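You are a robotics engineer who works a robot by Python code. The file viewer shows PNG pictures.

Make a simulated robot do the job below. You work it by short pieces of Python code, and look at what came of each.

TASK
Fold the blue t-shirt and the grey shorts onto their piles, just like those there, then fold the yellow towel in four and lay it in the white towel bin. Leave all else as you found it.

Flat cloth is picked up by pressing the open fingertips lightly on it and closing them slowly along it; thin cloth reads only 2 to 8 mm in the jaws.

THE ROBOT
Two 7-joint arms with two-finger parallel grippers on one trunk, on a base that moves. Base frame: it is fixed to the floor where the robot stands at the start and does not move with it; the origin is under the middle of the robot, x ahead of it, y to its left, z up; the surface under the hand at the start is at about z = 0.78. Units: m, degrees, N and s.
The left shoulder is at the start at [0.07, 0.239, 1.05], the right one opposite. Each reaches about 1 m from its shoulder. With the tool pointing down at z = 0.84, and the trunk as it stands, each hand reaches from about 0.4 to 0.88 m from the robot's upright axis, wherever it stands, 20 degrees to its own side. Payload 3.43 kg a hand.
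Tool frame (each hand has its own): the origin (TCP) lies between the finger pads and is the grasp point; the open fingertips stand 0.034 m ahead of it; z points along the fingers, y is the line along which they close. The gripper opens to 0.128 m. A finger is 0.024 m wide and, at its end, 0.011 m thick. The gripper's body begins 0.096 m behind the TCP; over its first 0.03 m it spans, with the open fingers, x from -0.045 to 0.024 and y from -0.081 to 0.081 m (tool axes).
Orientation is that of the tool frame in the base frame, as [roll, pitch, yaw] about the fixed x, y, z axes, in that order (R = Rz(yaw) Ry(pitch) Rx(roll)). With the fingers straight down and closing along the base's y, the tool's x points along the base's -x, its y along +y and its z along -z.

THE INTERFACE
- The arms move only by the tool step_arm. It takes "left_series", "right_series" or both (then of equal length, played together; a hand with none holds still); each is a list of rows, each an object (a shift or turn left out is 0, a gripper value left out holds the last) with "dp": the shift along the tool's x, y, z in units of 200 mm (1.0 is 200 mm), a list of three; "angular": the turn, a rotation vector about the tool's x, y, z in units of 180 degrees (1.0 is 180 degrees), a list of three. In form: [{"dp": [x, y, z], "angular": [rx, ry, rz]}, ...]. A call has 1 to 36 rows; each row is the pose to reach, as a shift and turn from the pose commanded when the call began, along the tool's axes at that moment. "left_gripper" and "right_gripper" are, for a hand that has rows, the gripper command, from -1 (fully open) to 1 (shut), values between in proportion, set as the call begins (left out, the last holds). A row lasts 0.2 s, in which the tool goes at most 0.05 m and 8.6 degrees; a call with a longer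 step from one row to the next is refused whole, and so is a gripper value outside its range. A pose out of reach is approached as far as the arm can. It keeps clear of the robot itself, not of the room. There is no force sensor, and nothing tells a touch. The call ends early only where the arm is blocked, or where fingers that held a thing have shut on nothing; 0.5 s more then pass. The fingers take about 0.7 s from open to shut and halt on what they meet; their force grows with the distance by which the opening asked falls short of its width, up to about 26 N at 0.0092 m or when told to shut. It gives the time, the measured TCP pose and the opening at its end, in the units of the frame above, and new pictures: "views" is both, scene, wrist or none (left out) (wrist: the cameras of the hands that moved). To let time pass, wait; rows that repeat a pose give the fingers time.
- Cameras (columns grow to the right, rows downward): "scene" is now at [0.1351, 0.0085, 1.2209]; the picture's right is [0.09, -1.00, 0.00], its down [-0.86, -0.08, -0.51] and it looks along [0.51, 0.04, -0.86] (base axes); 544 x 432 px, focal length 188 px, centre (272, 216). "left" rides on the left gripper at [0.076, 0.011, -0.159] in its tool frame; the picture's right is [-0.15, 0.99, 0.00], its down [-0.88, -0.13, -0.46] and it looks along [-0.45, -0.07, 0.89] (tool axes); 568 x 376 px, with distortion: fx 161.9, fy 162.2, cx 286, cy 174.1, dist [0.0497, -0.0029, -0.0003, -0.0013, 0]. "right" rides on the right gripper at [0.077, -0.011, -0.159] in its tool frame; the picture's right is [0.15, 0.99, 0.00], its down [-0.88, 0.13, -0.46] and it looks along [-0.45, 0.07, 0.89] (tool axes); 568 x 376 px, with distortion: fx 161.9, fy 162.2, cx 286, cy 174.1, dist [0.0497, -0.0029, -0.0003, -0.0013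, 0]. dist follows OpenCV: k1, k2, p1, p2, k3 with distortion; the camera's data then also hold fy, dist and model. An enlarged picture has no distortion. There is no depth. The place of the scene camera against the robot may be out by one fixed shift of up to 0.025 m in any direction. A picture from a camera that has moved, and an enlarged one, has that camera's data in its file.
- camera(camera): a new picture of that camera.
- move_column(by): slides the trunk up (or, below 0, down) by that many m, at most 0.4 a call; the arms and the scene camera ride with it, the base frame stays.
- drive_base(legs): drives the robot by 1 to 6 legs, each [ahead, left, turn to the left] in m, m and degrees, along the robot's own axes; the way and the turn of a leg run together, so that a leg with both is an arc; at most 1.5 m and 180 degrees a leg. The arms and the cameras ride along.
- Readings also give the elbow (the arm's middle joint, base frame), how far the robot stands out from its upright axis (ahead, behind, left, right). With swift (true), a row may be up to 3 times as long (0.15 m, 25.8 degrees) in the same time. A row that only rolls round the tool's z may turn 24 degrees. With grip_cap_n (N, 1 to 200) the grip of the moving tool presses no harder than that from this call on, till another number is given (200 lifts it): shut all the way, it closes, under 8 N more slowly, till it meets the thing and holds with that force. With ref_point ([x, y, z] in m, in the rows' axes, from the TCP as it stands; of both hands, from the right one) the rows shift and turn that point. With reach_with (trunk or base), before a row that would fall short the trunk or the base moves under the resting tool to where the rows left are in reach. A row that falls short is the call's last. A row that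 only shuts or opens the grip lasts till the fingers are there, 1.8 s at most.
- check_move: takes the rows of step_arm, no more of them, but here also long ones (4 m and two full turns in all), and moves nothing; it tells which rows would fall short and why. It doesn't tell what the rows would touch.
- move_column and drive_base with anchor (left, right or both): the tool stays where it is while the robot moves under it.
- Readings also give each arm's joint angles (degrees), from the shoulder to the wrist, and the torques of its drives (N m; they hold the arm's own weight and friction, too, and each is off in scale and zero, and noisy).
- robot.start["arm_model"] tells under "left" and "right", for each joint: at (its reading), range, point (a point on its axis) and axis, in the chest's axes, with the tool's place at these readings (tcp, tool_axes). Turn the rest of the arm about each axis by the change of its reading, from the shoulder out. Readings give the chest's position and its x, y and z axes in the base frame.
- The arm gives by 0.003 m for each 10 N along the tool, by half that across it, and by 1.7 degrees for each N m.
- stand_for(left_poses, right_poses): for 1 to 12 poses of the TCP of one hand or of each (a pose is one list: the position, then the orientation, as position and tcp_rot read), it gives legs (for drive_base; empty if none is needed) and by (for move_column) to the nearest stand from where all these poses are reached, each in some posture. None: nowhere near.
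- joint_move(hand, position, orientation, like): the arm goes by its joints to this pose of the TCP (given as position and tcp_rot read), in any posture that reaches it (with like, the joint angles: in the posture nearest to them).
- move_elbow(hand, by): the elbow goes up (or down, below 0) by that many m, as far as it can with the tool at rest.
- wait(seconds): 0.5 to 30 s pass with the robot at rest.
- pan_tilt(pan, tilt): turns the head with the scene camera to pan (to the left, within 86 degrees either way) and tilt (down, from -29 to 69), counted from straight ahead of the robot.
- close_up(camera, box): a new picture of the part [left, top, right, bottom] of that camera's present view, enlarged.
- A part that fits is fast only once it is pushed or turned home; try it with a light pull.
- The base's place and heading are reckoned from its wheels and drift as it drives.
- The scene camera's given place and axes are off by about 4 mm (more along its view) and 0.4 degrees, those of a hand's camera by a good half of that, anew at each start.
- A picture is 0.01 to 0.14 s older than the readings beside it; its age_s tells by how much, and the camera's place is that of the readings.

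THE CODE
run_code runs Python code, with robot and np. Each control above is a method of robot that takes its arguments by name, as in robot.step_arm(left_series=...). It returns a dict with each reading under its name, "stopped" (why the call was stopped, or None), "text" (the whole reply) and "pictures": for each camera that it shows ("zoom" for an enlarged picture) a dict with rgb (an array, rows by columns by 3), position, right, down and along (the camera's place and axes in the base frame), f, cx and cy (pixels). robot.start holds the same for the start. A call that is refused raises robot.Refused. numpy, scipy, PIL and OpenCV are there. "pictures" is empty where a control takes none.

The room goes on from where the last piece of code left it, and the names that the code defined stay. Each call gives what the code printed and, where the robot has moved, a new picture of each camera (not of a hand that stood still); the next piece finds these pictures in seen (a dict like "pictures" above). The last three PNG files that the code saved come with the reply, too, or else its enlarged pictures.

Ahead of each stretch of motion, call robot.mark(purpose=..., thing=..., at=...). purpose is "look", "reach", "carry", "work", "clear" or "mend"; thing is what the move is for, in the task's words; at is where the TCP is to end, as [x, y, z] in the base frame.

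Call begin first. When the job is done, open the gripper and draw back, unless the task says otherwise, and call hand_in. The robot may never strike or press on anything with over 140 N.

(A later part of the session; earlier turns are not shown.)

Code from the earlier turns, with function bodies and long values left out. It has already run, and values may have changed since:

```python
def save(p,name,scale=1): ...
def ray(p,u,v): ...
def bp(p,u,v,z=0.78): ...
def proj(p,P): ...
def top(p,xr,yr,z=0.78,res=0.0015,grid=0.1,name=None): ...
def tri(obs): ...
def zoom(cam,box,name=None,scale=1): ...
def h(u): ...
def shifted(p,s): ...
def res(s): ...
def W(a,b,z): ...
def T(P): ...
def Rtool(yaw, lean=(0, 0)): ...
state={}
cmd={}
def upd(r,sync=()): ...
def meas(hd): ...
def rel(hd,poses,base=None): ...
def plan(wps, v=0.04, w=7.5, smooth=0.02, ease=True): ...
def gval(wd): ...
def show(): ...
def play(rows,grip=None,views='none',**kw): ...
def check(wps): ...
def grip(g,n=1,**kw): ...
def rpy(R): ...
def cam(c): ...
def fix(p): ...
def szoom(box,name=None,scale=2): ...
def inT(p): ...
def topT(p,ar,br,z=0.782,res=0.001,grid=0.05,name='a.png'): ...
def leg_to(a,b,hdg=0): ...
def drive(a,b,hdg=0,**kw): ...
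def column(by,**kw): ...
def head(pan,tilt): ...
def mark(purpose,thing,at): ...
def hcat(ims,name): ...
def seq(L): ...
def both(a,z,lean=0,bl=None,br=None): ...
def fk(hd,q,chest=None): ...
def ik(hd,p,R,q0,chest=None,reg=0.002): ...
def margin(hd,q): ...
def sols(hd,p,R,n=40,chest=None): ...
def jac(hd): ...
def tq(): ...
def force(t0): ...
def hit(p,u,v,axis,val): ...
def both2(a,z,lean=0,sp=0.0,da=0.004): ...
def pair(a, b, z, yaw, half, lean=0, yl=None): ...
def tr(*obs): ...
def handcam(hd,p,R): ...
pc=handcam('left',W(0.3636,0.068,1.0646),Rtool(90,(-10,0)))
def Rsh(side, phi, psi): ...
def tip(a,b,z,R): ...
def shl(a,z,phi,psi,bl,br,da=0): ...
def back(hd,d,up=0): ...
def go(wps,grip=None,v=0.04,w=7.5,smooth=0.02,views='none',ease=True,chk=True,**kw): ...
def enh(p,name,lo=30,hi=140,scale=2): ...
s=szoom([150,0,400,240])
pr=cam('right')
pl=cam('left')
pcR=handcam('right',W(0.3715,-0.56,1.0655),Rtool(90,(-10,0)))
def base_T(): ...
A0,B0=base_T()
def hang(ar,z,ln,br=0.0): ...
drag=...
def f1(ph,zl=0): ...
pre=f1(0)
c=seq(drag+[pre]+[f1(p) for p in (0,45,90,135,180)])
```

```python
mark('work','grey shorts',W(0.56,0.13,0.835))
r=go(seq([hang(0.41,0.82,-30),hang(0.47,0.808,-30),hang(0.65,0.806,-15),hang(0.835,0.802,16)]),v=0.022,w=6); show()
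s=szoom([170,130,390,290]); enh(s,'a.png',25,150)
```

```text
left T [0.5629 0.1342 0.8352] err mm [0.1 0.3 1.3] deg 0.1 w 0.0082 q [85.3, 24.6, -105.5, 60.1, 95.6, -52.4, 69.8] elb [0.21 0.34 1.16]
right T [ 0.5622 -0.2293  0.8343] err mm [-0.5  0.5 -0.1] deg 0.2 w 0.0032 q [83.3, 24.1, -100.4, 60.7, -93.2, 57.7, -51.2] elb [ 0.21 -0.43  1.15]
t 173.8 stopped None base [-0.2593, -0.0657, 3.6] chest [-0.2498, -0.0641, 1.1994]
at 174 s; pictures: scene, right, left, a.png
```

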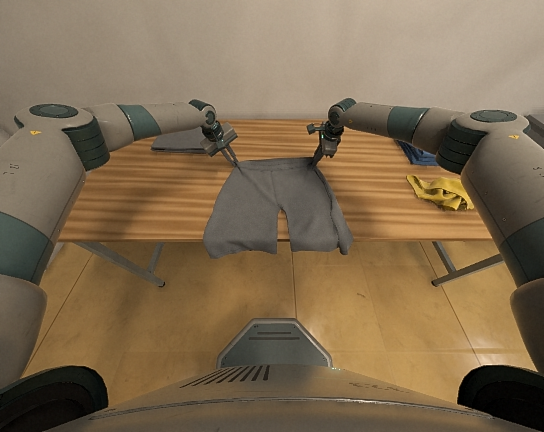

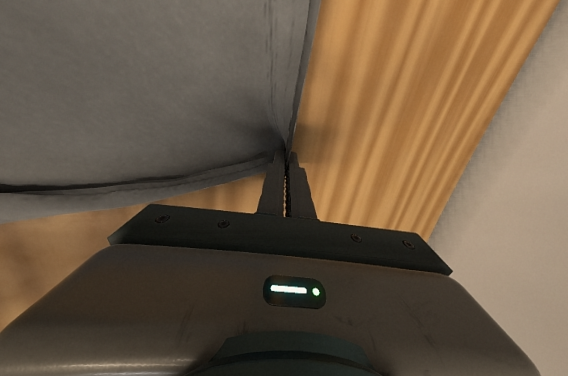

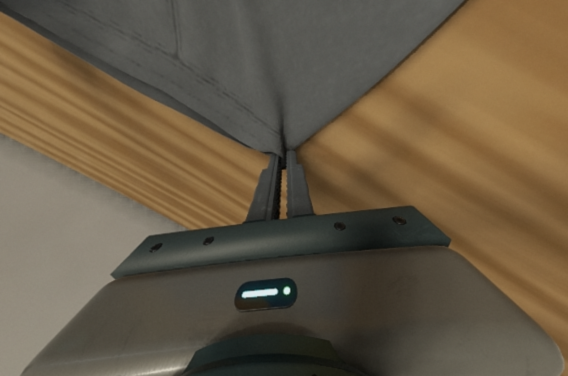

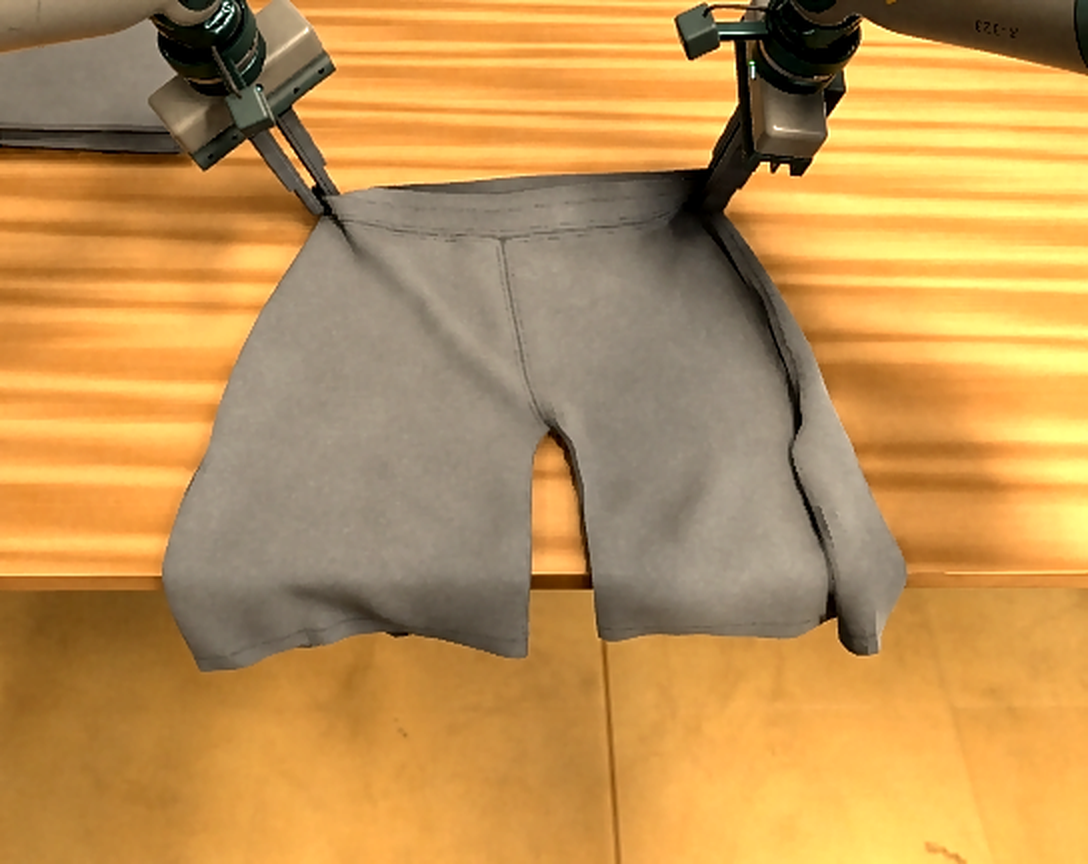

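```python
mark('work','grey shorts',W(0.735,0.13,0.835))
r=drive(-0.085,-0.05); show()
s=szoom([180,125,380,300]); enh(s,'a.png',25,150)
topT(s,(0.2,0.85),(-0.4,0.3),z=0.783,res=0.0007,name='b.png')
```

```text
left T [0.741  0.1331 0.8339] err mm [0. 0. 0.] deg 0.0 w 0.0082 q [85.5, 24.8, -105.7, 60.6, 95.6, -52.4, 70.2] elb [0.39 0.34 1.16]
right T [ 0.7402 -0.2306  0.8335] err mm [0. 0. 0.] deg 0.0 w 0.0032 q [83.5, 24.4, -100.5, 61.4, -93.3, 57.8, -50.8] elb [ 0.39 -0.44  1.15]
t 175.9 stopped None base [-0.0804, -0.0548, 3.9] chest [-0.0693, -0.0536, 1.1995]
at 176 s; pictures: scene, right, left, a.png, b.png
```

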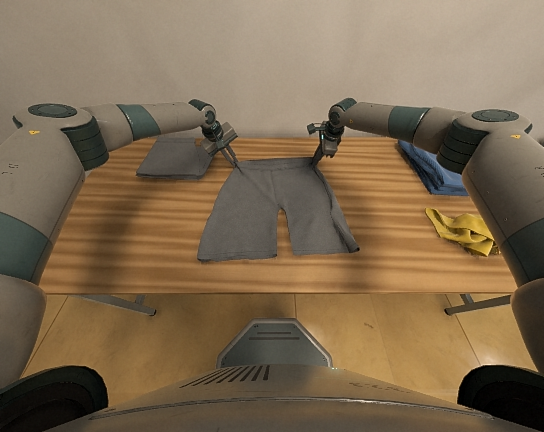

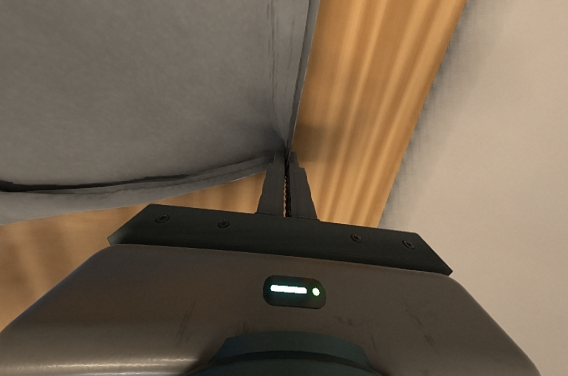

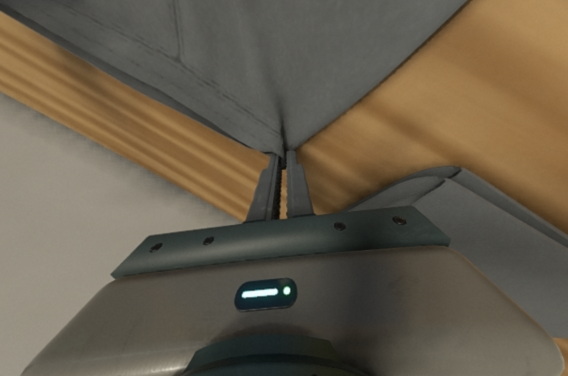

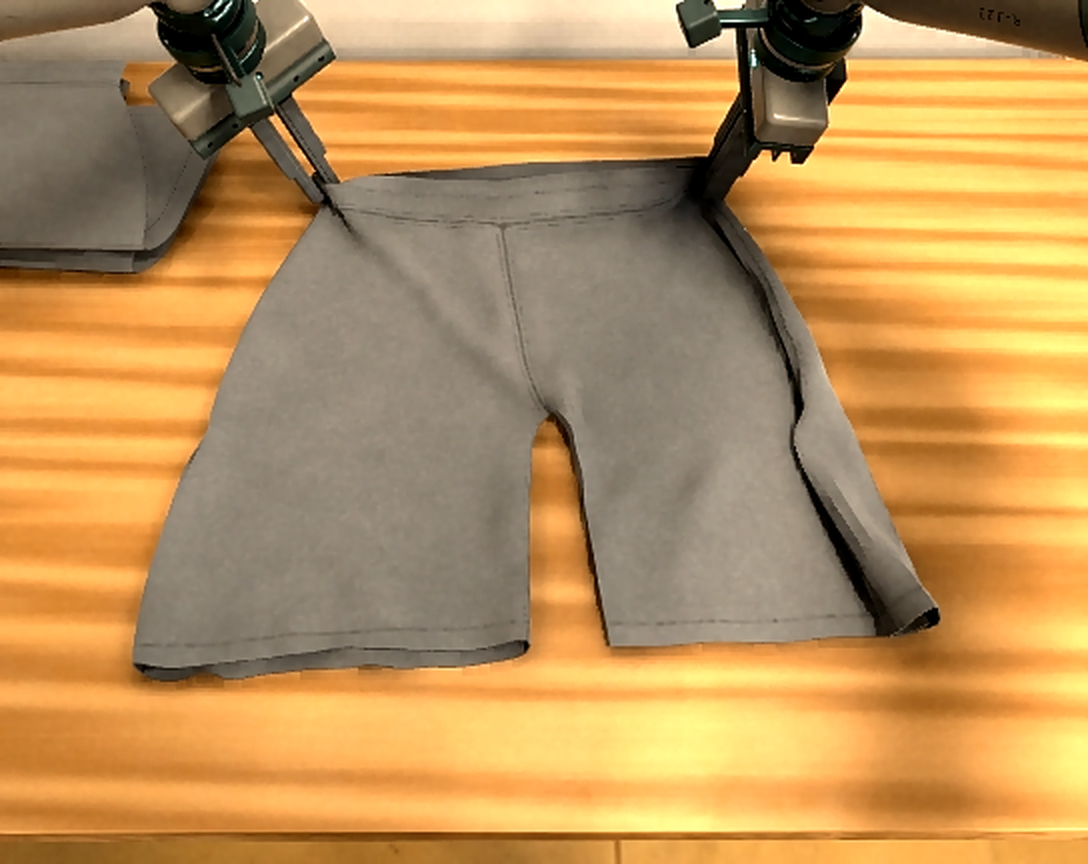

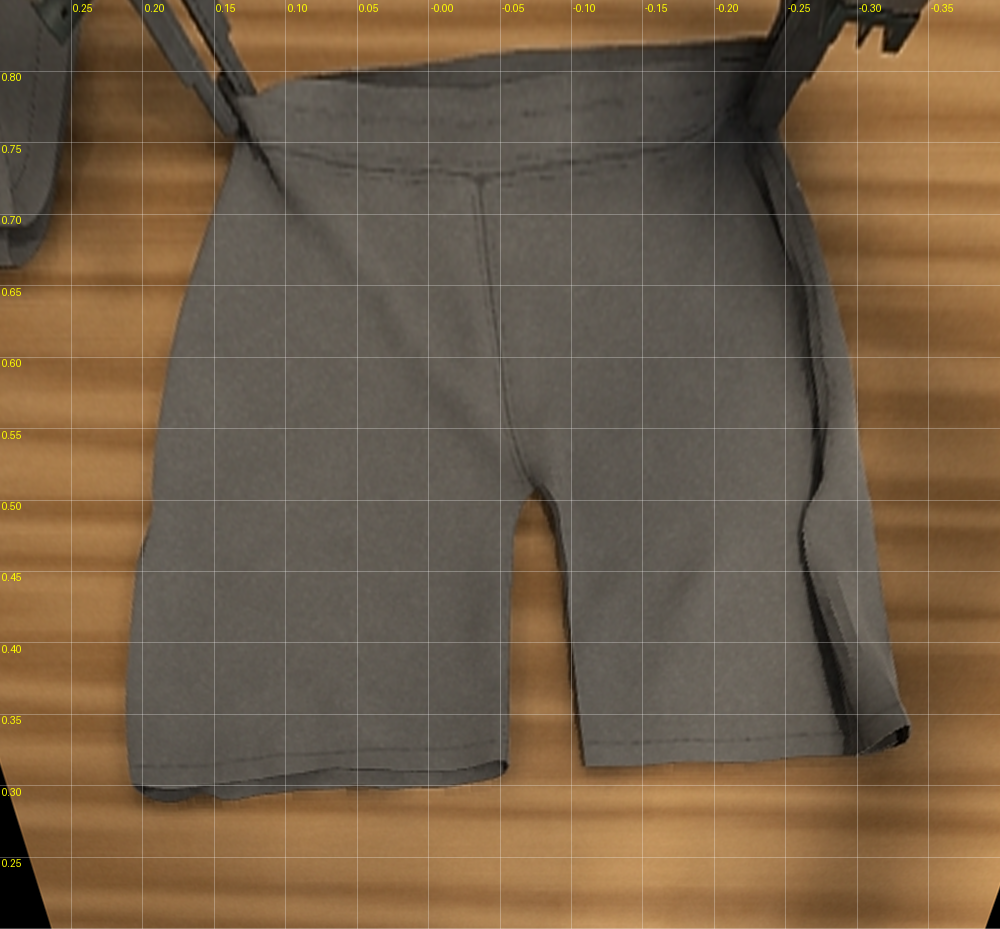

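```python
p,R=cmd['right']; tp=T(p+0.034*R[:,2])
mark('reach','grey shorts',W(0.35,-0.31,0.89))
wp={'right':[tip(tp[0],tp[1],tp[2]+0.002,R),tip(tp[0]+0.004,tp[1]-0.004,0.86,Rtool(90,(12,5))),tip(0.55,-0.29,0.89,Rtool(135,(5,0))),tip(0.36,-0.305,0.865,Rtool(180))]}
r=go(wp,grip={'right':0.06},v=[0.002,0.025,0.045,0.04],w=8,ease=False,smooth=0.008); show()
cr=zoom('right',[186,60,386,210]); enh(cr,'a.png',30,160)
s=szoom([180,125,380,300]); enh(s,'b.png',25,150)
```

```text
left T [0.7394 0.1325 0.8354] err mm [-1.5 -0.6  1.5] deg 0.2 w 0.0082 q [85.4, 24.5, -105.6, 60.0, 95.7, -52.6, 69.8] elb [0.39 0.34 1.16]
right T [ 0.3583 -0.3059  0.8996] err mm [-1.7 -0.9  0.6] deg 0.2 w 0.0598 q [95.4, 55.1, -108.5, 133.7, -97.9, 77.6, -101.1] elb [ 0.26 -0.62  1.21]
t 180.0 stopped None base [-0.0801, -0.0548, 3.9] chest [-0.0738, -0.0546, 1.1985]
at 180 s; pictures: scene, right, a.png, b.png
```

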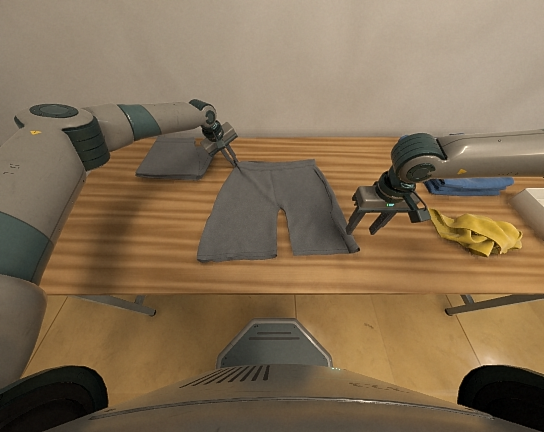

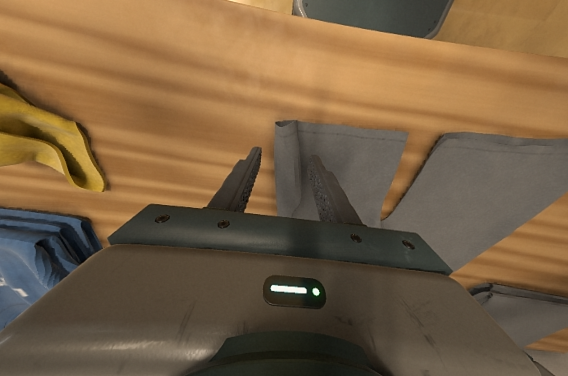

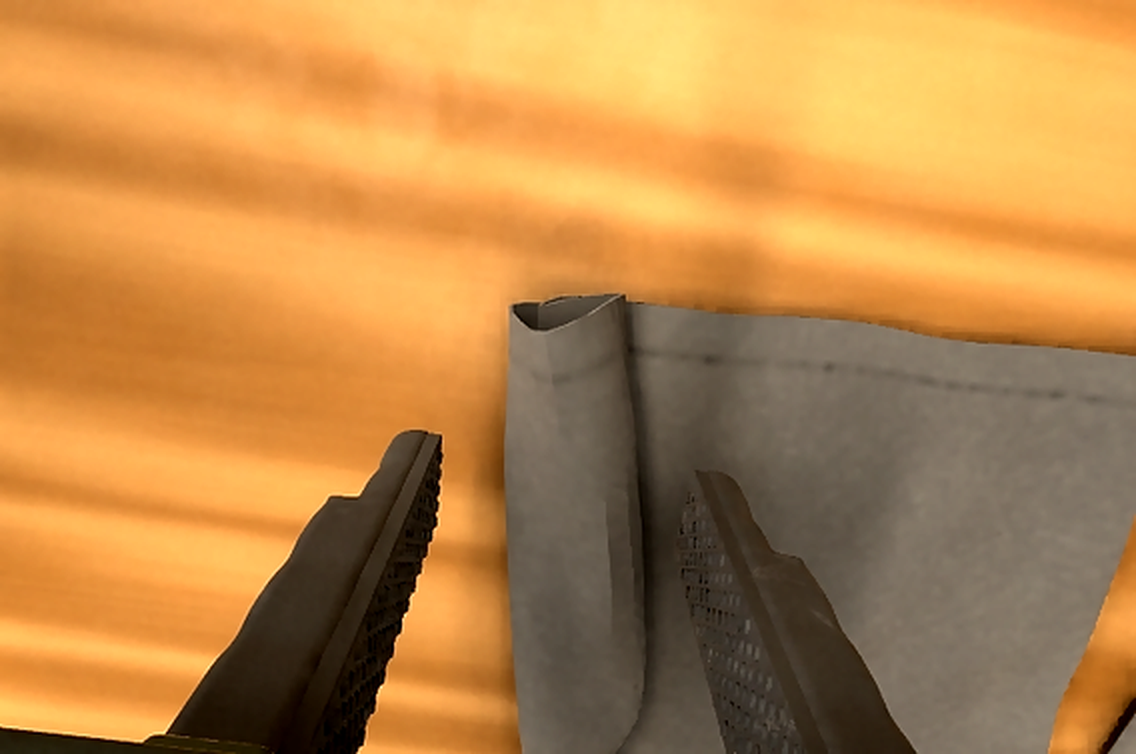

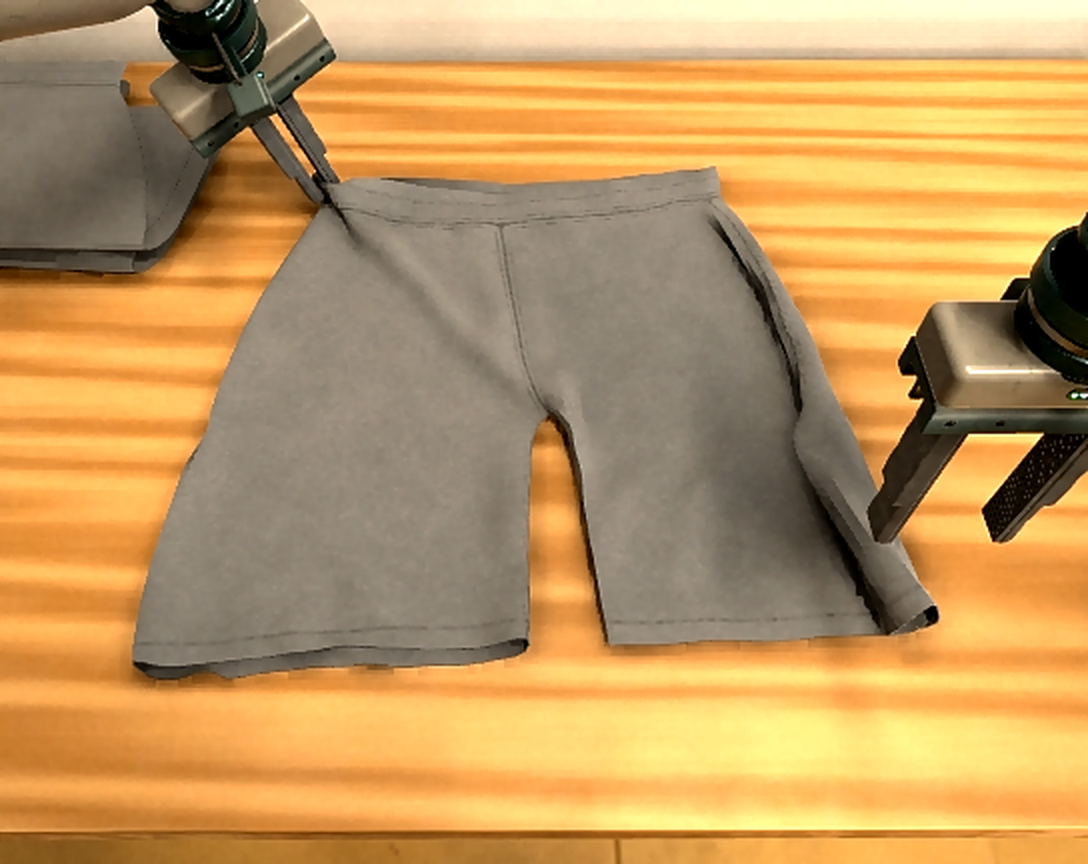

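```python
RS=Rtool(99)
mark('work','grey shorts',W(0.415,-0.37,0.83))
wp={'right':[tip(0.42,-0.235,0.825,RS),tip(0.425,-0.238,0.7875,RS),tip(0.42,-0.30,0.7868,RS),tip(0.413,-0.365,0.7875,RS),tip(0.41,-0.385,0.83,RS)]}
r=go(wp,grip={'right':0.12},v=[0.04,0.015,0.018,0.018,0.03],w=12 if False else 8.2,smooth=0.003); show()
s=szoom([180,125,380,300]); enh(s,'a.png',25,150)
topT(s,(0.2,0.85),(-0.42,0.28),z=0.783,res=0.0007,name='b.png')
```

```text
left T [0.7393 0.1322 0.8355] err mm [-1.7 -0.9  1.6] deg 0.2 w 0.0082 q [85.5, 24.6, -105.5, 60.0, 95.8, -52.6, 69.8] elb [0.39 0.34 1.16]
right T [ 0.4085 -0.3862  0.8642] err mm [-1.5 -1.2  0.2] deg 0.1 w 0.1197 q [91.1, 62.1, -107.9, 121.7, -98.9, 75.3, -38.2] elb [ 0.22 -0.65  1.19]
t 185.2 stopped None base [-0.0801, -0.0548, 3.9] chest [-0.0738, -0.055, 1.1976]
at 185 s; pictures: scene, right, a.png, b.png
```

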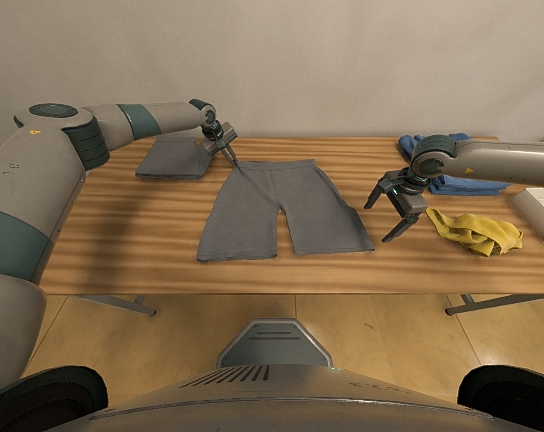

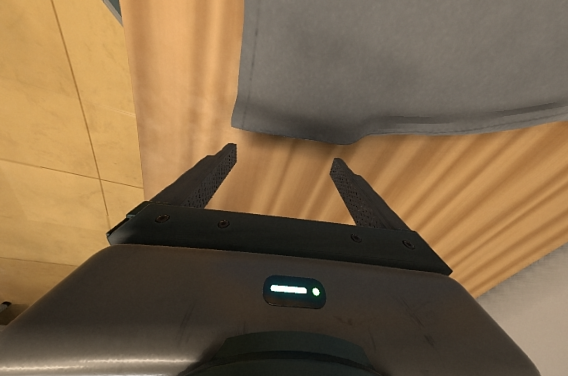

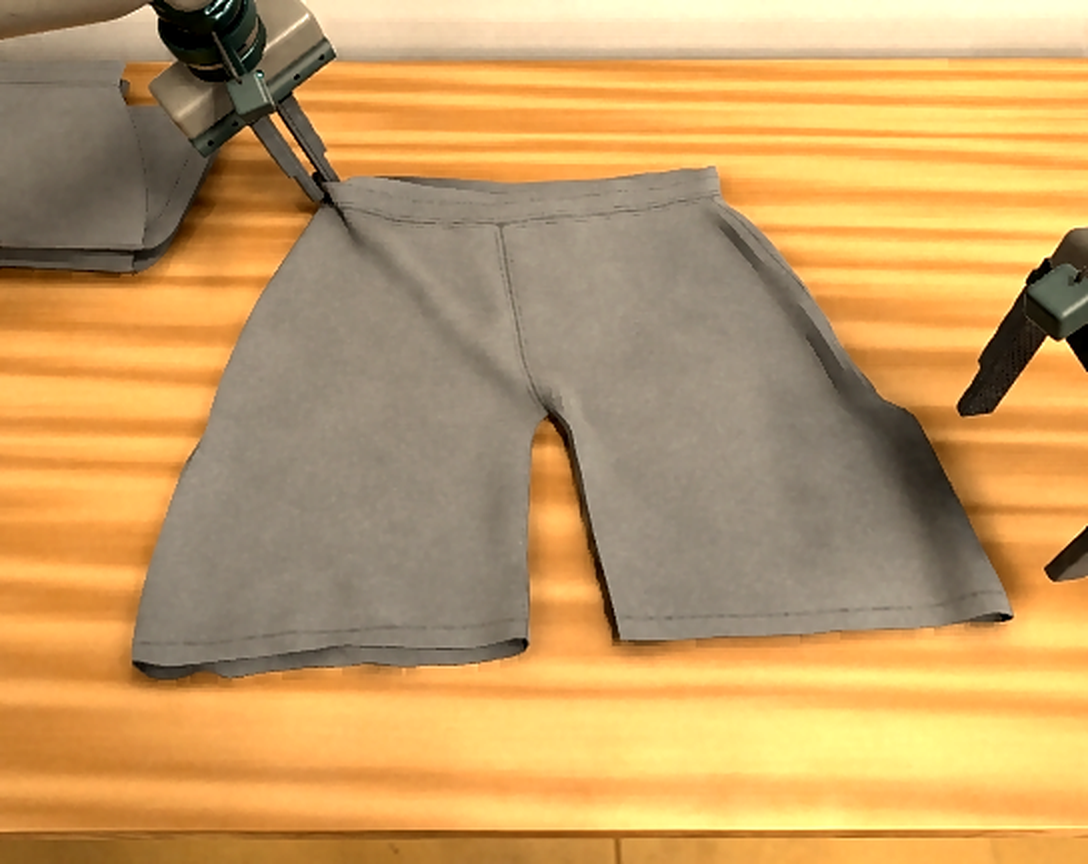

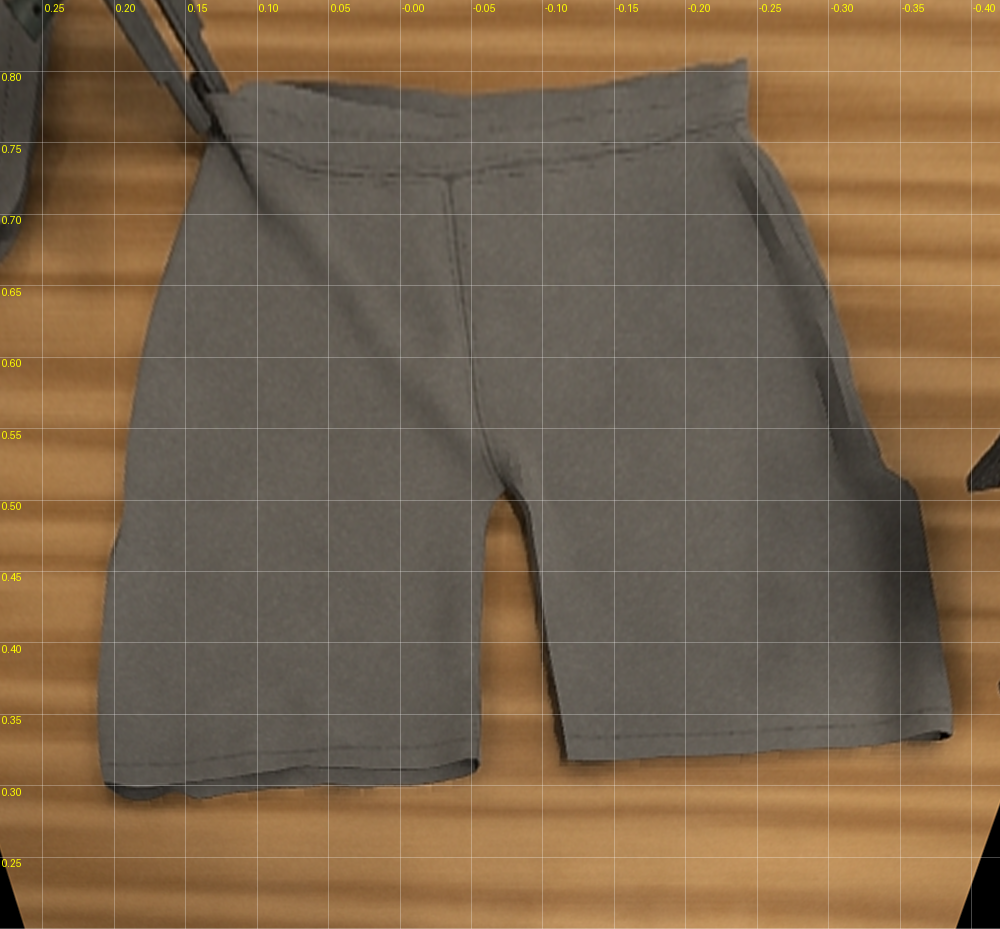

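```python
RH=Rtool(184.6)
mark('reach','grey shorts',W(0.32,0.186,0.84))
wp={'right':[tip(0.40,-0.30,0.85,Rtool(112)),tip(0.345,0.10,0.85,Rtool(175)),tip(0.322,0.186,0.812,RH)]}
r=go(wp,grip={'right':0.048},v=[0.045,0.045,0.03],w=8); show()
cr=zoom('right',[186,60,386,210]); enh(cr,'a.png',30,160)
topT(cr,(0.24,0.42),(0.06,0.28),z=0.784,res=0.0003,grid=0.02,name='b.png')
```

```text
left T [0.7393 0.1335 0.8354] err mm [-1.7  0.4  1.5] deg 0.1 w 0.0082 q [85.4, 24.5, -105.6, 60.1, 95.7, -52.6, 70.0] elb [0.39 0.34 1.16]
right T [0.3205 0.1862 0.8466] err mm [-1.5  0.2  0.6] deg 0.2 w 0.0485 q [85.1, -16.3, -103.4, 91.0, -95.4, 78.2, -76.3] elb [ 0.39 -0.14  1.16]
t 189.0 stopped None base [-0.0801, -0.0549, 3.9] chest [-0.0736, -0.0521, 1.1986]
at 189 s; pictures: scene, right, a.png, b.png
```

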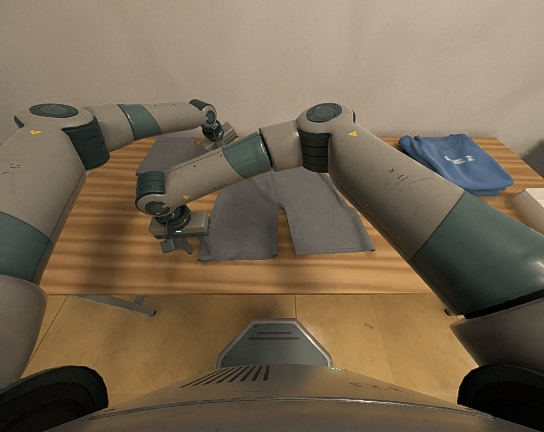

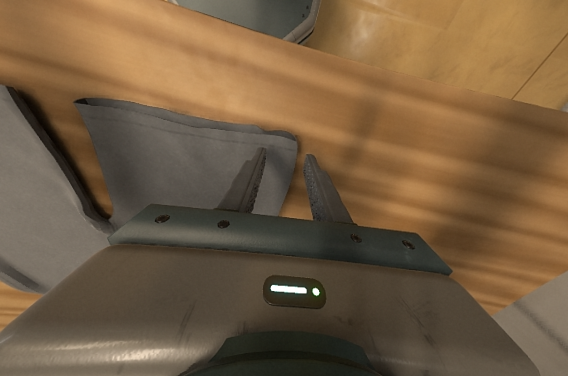

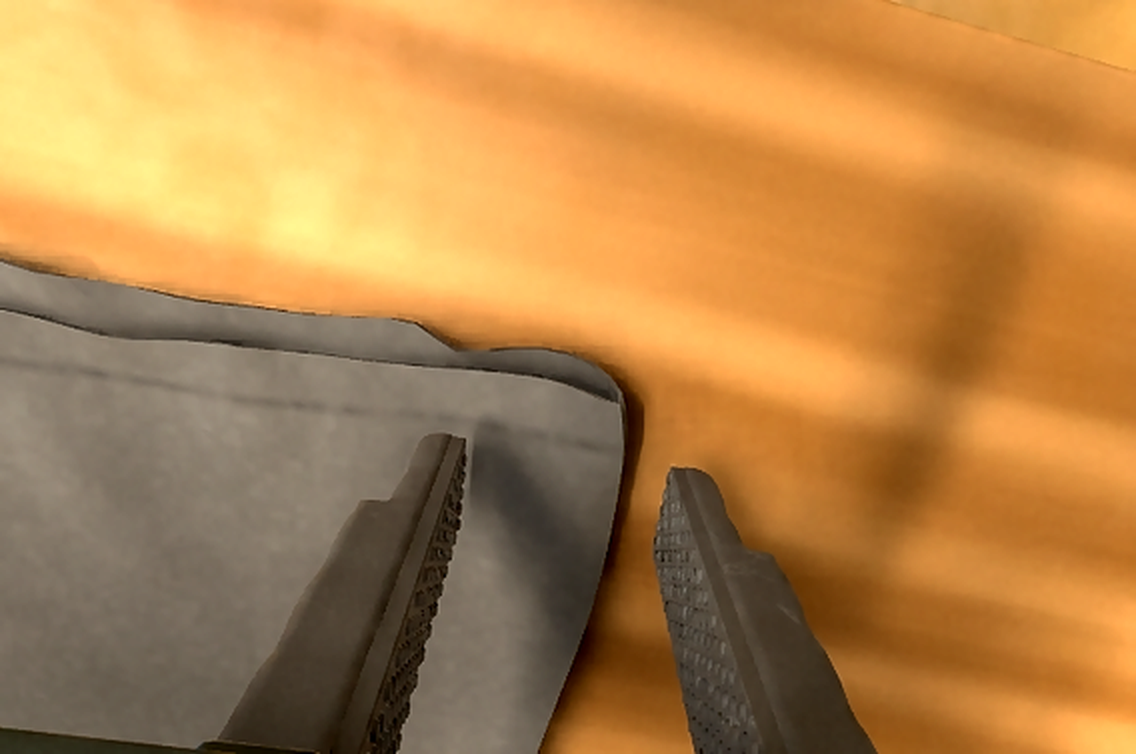

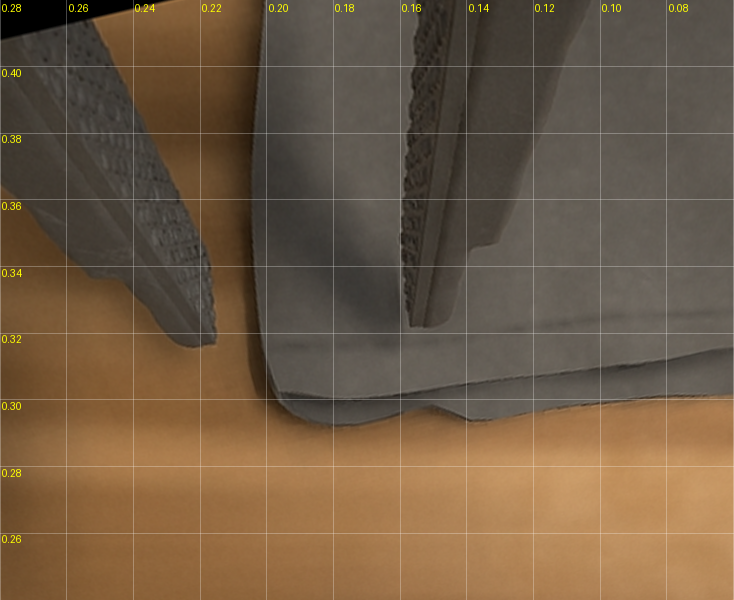

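```python
mark('work','grey shorts',W(0.322,0.183,0.816))
r=go({'right':[(W(0.323,0.183,0.824),RH),(W(0.323,0.183,0.8135),RH)]},v=[0.015,0.008],smooth=0,ease=False); show()
r=grip({'right':0.0},grip_cap_n=7.5); show()
cr=zoom('right',[206,80,366,200]); enh(cr,'a.png',30,160)
```

```text
left T [0.739  0.1336 0.8357] err mm [-2.   0.5  1.8] deg 0.1 w 0.0082 q [85.4, 24.5, -105.6, 60.1, 95.7, -52.5, 69.9] elb [0.39 0.34 1.16]
right T [0.3214 0.1833 0.8164] err mm [-1.6  0.3  2.9] deg 0.3 w 0.0483 q [82.6, -16.2, -105.9, 89.7, -97.6, 76.3, -76.8] elb [ 0.39 -0.14  1.14]
t 190.1 stopped None base [-0.0801, -0.0548, 3.9] chest [-0.0741, -0.0523, 1.1988]
left T [0.7391 0.1337 0.8354] err mm [-1.9  0.6  1.5] deg 0.1 w 0.0082 q [85.4, 24.5, -105.6, 60.1, 95.7, -52.6, 69.9] elb [0.39 0.34 1.16]
right T [0.3216 0.1833 0.8167] err mm [-1.4  0.3  3.2] deg 0.3 w 0.006 q [82.7, -16.3, -105.9, 89.7, -97.5, 76.5, -76.8] elb [ 0.39 -0.14  1.14]
t 193.8 stopped None base [-0.0801, -0.0548, 3.9] chest [-0.0739, -0.0524, 1.1987]
at 194 s; pictures: scene, right, a.png
```

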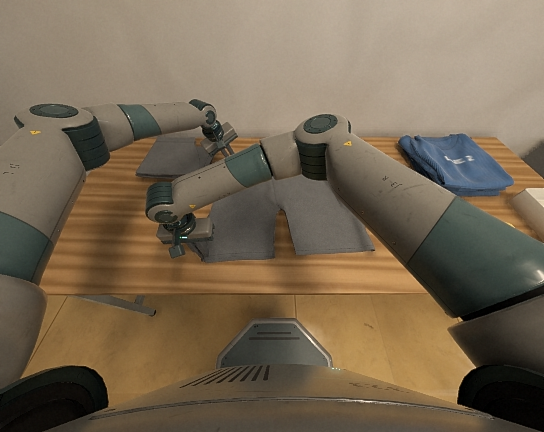

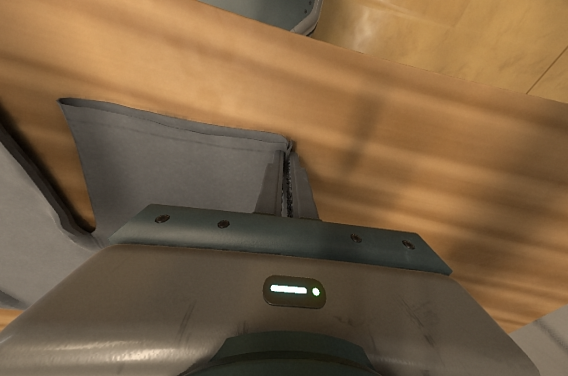

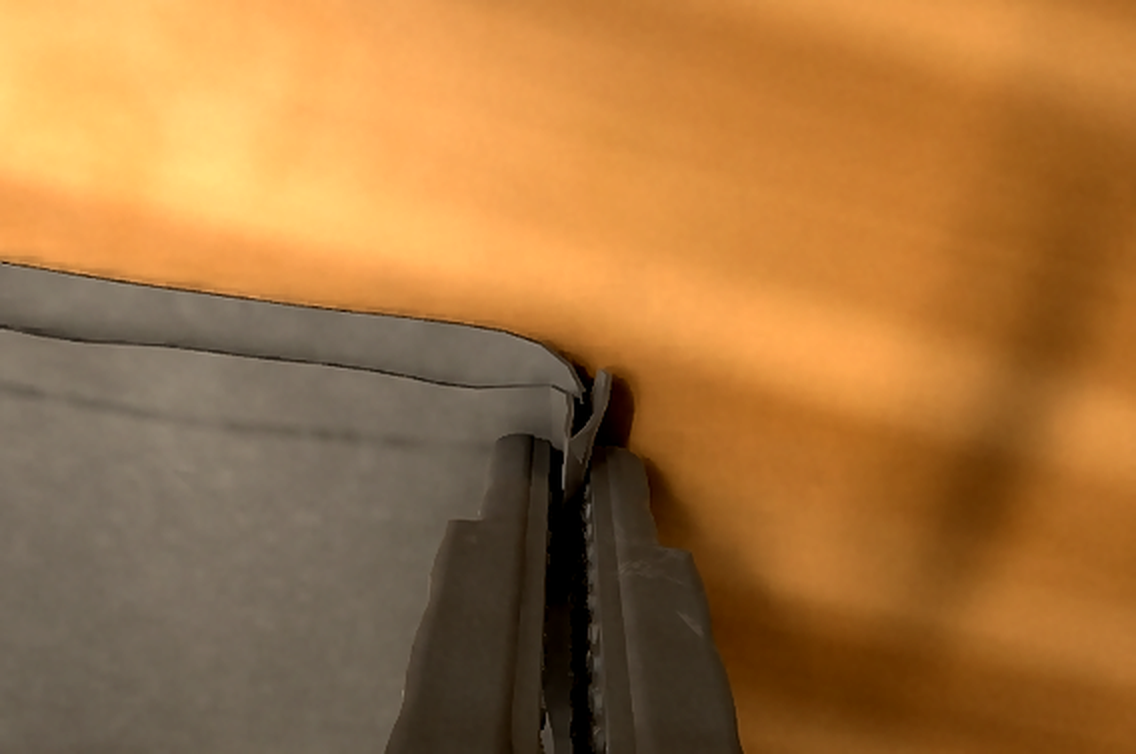

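```python
al=np.radians(4.6); U=np.array([np.cos(al),np.sin(al)]); Nn=np.array([-np.sin(al),np.cos(al)]); O=np.array([0.505,-0.072])
def loc(P): d=np.array(P[:2])-O; return d@U,d@Nn
def at(u,x,hh): q=O+u*U+x*Nn; return q[0],q[1],0.782+hh
tl=T(cmd['left'][0]+0.034*cmd['left'][1][:,2]); trr=T(cmd['right'][0]+0.034*cmd['right'][1][:,2])
uL,xL=loc(tl); uR,xR=loc(trr); print(uL,xL,uR,xR)
F=[((0.170,0.032),(0.238,0.022),215,(18,-12),0,0),
   ((0.09,0.125),(0.12,0.17),200,(22,-14),5,0.001),
   ((0.0,0.162),(0.0,0.238),188,(26,-17),15,0.002),
   ((-0.045,0.142),(-0.06,0.205),180,(28,-19),22,0.0),
   ((-0.125,0.066),(-0.17,0.087),168,(31,-23),30,-0.003),
   ((-0.160,0.032),(-0.225,0.032),162,(32,-25),32,-0.005),
   ((-0.172,0.020),(-0.241,0.018),160,(32,-25),32,-0.006)]
L=[{'left':tip(*at(uL-0.002,*w_),Rtool(y_,ln)),'right':tip(*at(uR+du,*h_),Rtool(184.6,(-3,lb)))} for w_,h_,y_,ln,lb,du in F]
mark('work','grey shorts',L[-1]['right'][0])
r=go(seq(L),grip={'right':0},v=[0.015,0.03,0.03,0.028,0.026,0.02,0.015],w=6,smooth=0.01,grip_cap_n=200); show()
s=szoom([230,135,400,280]); enh(s,'a.png',25,150)
cl=zoom('left',[166,30,406,210]); enh(cl,'b.png',20,140)
cr=zoom('right',[166,30,406,210]); enh(cr,'c.png',30,160)
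```

```text
0.26029354801991383 0.1778076923292273 -0.16096303017517788 0.26877481823419536
left T [ 0.7575 -0.21    0.8298] err mm [-1.4 -0.9  2. ] deg 0.2 w 0.0088 q [79.6, -6.7, -107.1, 42.4, 79.8, -32.5, 39.7] elb [0.4  0.11 1.12]
right T [ 0.3582 -0.3445  0.8293] err mm [-1.4 -0.9  0.5] deg 0.2 w 0.0037 q [66.0, 72.8, -90.0, 119.0, -79.5, 53.9, -148.8] elb [ 0.13 -0.69  1.14]
t 200.8 stopped None base [-0.0801, -0.0548, 3.9] chest [-0.0742, -0.0565, 1.2007]
at 202 s; pictures: scene, right, left, a.png, b.png, c.png
```

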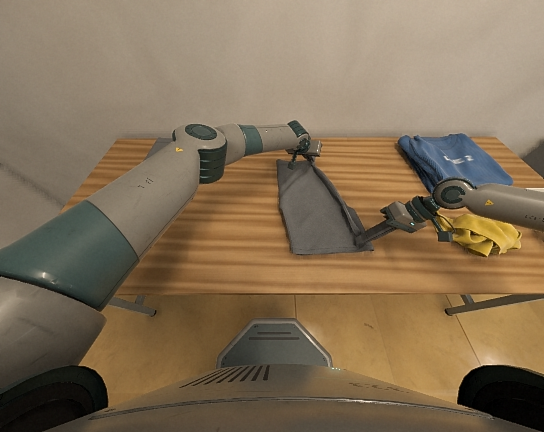

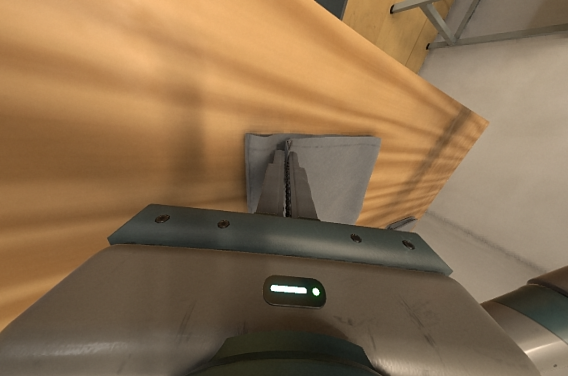

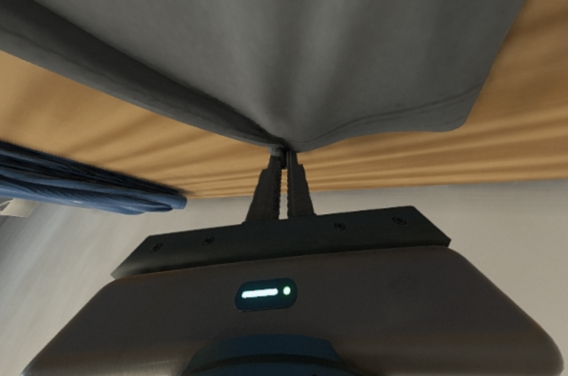

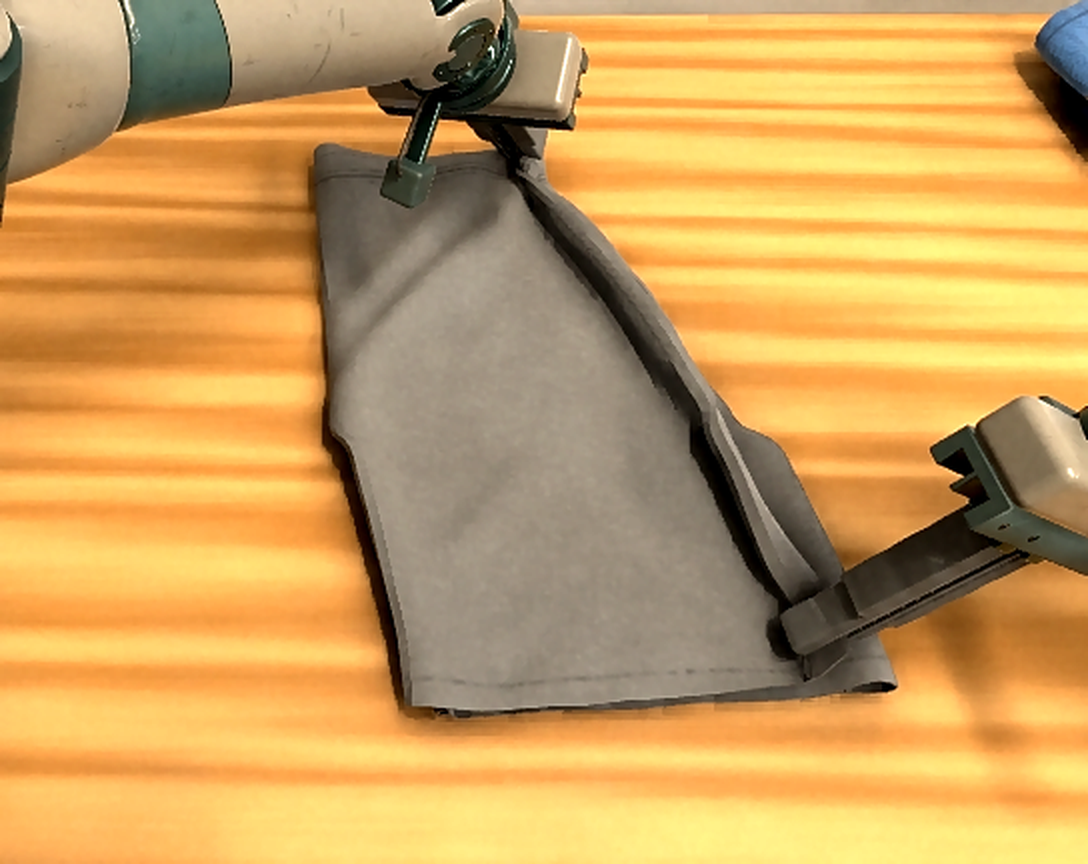

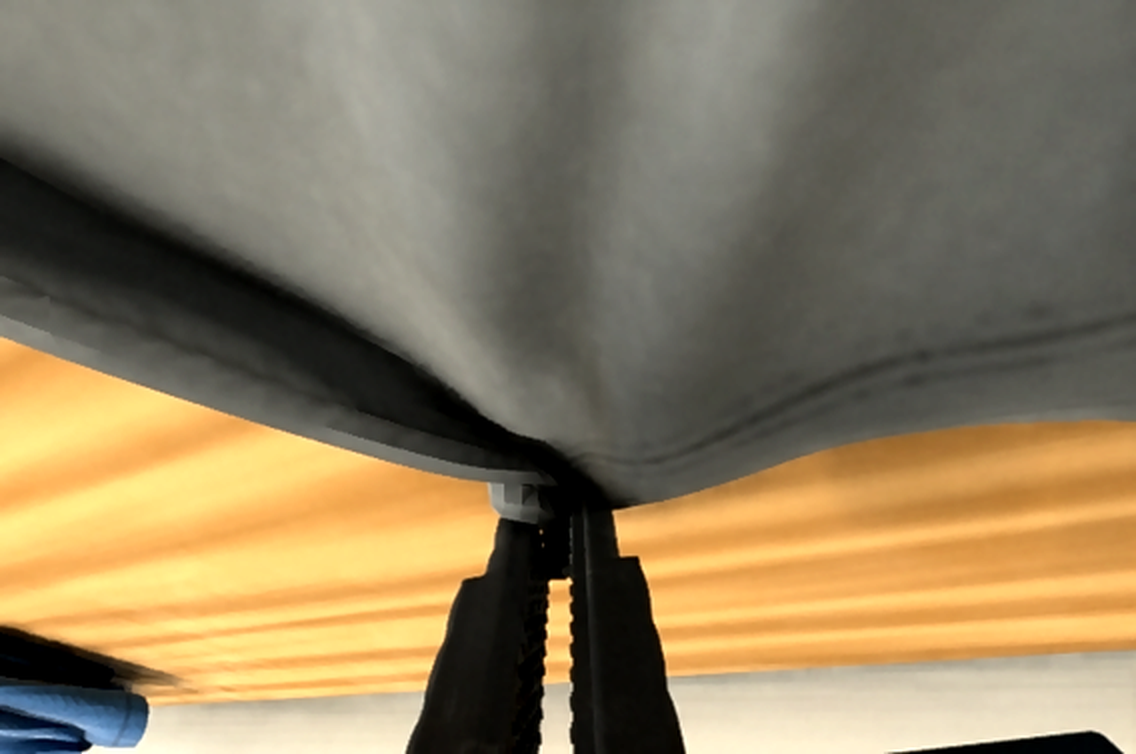

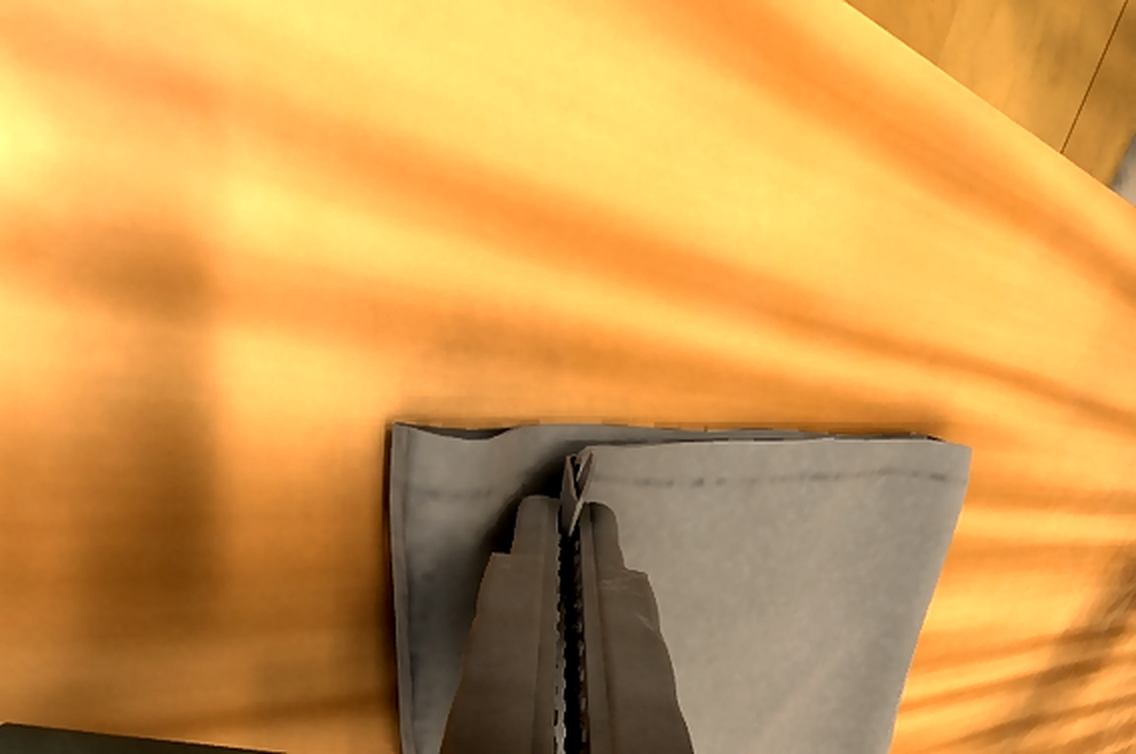

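```python
RLf=cmd['left'][1]
L=[{'left':tip(*at(uL-0.002,-0.173,0.021),RLf),'right':tip(*at(uR-0.006,-0.243,0.026),Rtool(184.6,(-3,30)))},
   {'left':tip(*at(uL+0.002,-0.180,0.035),RLf),'right':tip(*at(uR-0.006,-0.275,0.026),Rtool(184.6,(-3,24)))},
   {'left':tip(*at(uL+0.004,-0.182,0.07),RLf),'right':tip(*at(uR-0.006,-0.325,0.035),Rtool(184.6,(-3,16)))},
   {'left':tip(*at(0.17,-0.08,0.10),Rtool(135,(15,-12))),'right':tip(*at(-0.10,-0.31,0.09),Rtool(150,(0,8)))},
   {'left':tip(*at(0.02,-0.02,0.085),Rtool(94.6)),'right':tip(*at(0.0,-0.26,0.085),Rtool(94.6))}]
mark('reach','grey shorts',L[-1]['left'][0])
r=go(seq(L),grip={'left':0.045,'right':0.045},v=[0.006,0.02,0.028,0.04,0.04],w=8,smooth=0.006,ease=False); show()
s=szoom([230,135,400,280]); enh(s,'a.png',25,150)
pl=cam('left'); pr=cam('right')
hcat([topT(pl,(0.25,0.85),(-0.42,0.05),z=0.79,res=0.0008,name=None),topT(pr,(0.25,0.85),(-0.42,0.05),z=0.79,res=0.0008,name=None)],'b.png')
```

```text
left T [ 0.5247 -0.0898  0.9021] err mm [-1.8  0.5  1.1] deg 0.2 w 0.0449 q [96.6, 7.8, -108.8, 87.0, 97.5, -72.3, -8.4] elb [0.41 0.22 1.24]
right T [ 0.5241 -0.3319  0.9018] err mm [-1.7 -0.8  0.8] deg 0.3 w 0.0452 q [83.4, 48.1, -89.4, 102.2, -95.4, 86.4, -40.4] elb [ 0.3  -0.59  1.16]
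t 206.9 stopped None base [-0.0801, -0.0548, 3.9] chest [-0.0736, -0.0555, 1.1988]
at 207 s; pictures: scene, right, left, a.png, b.png
```

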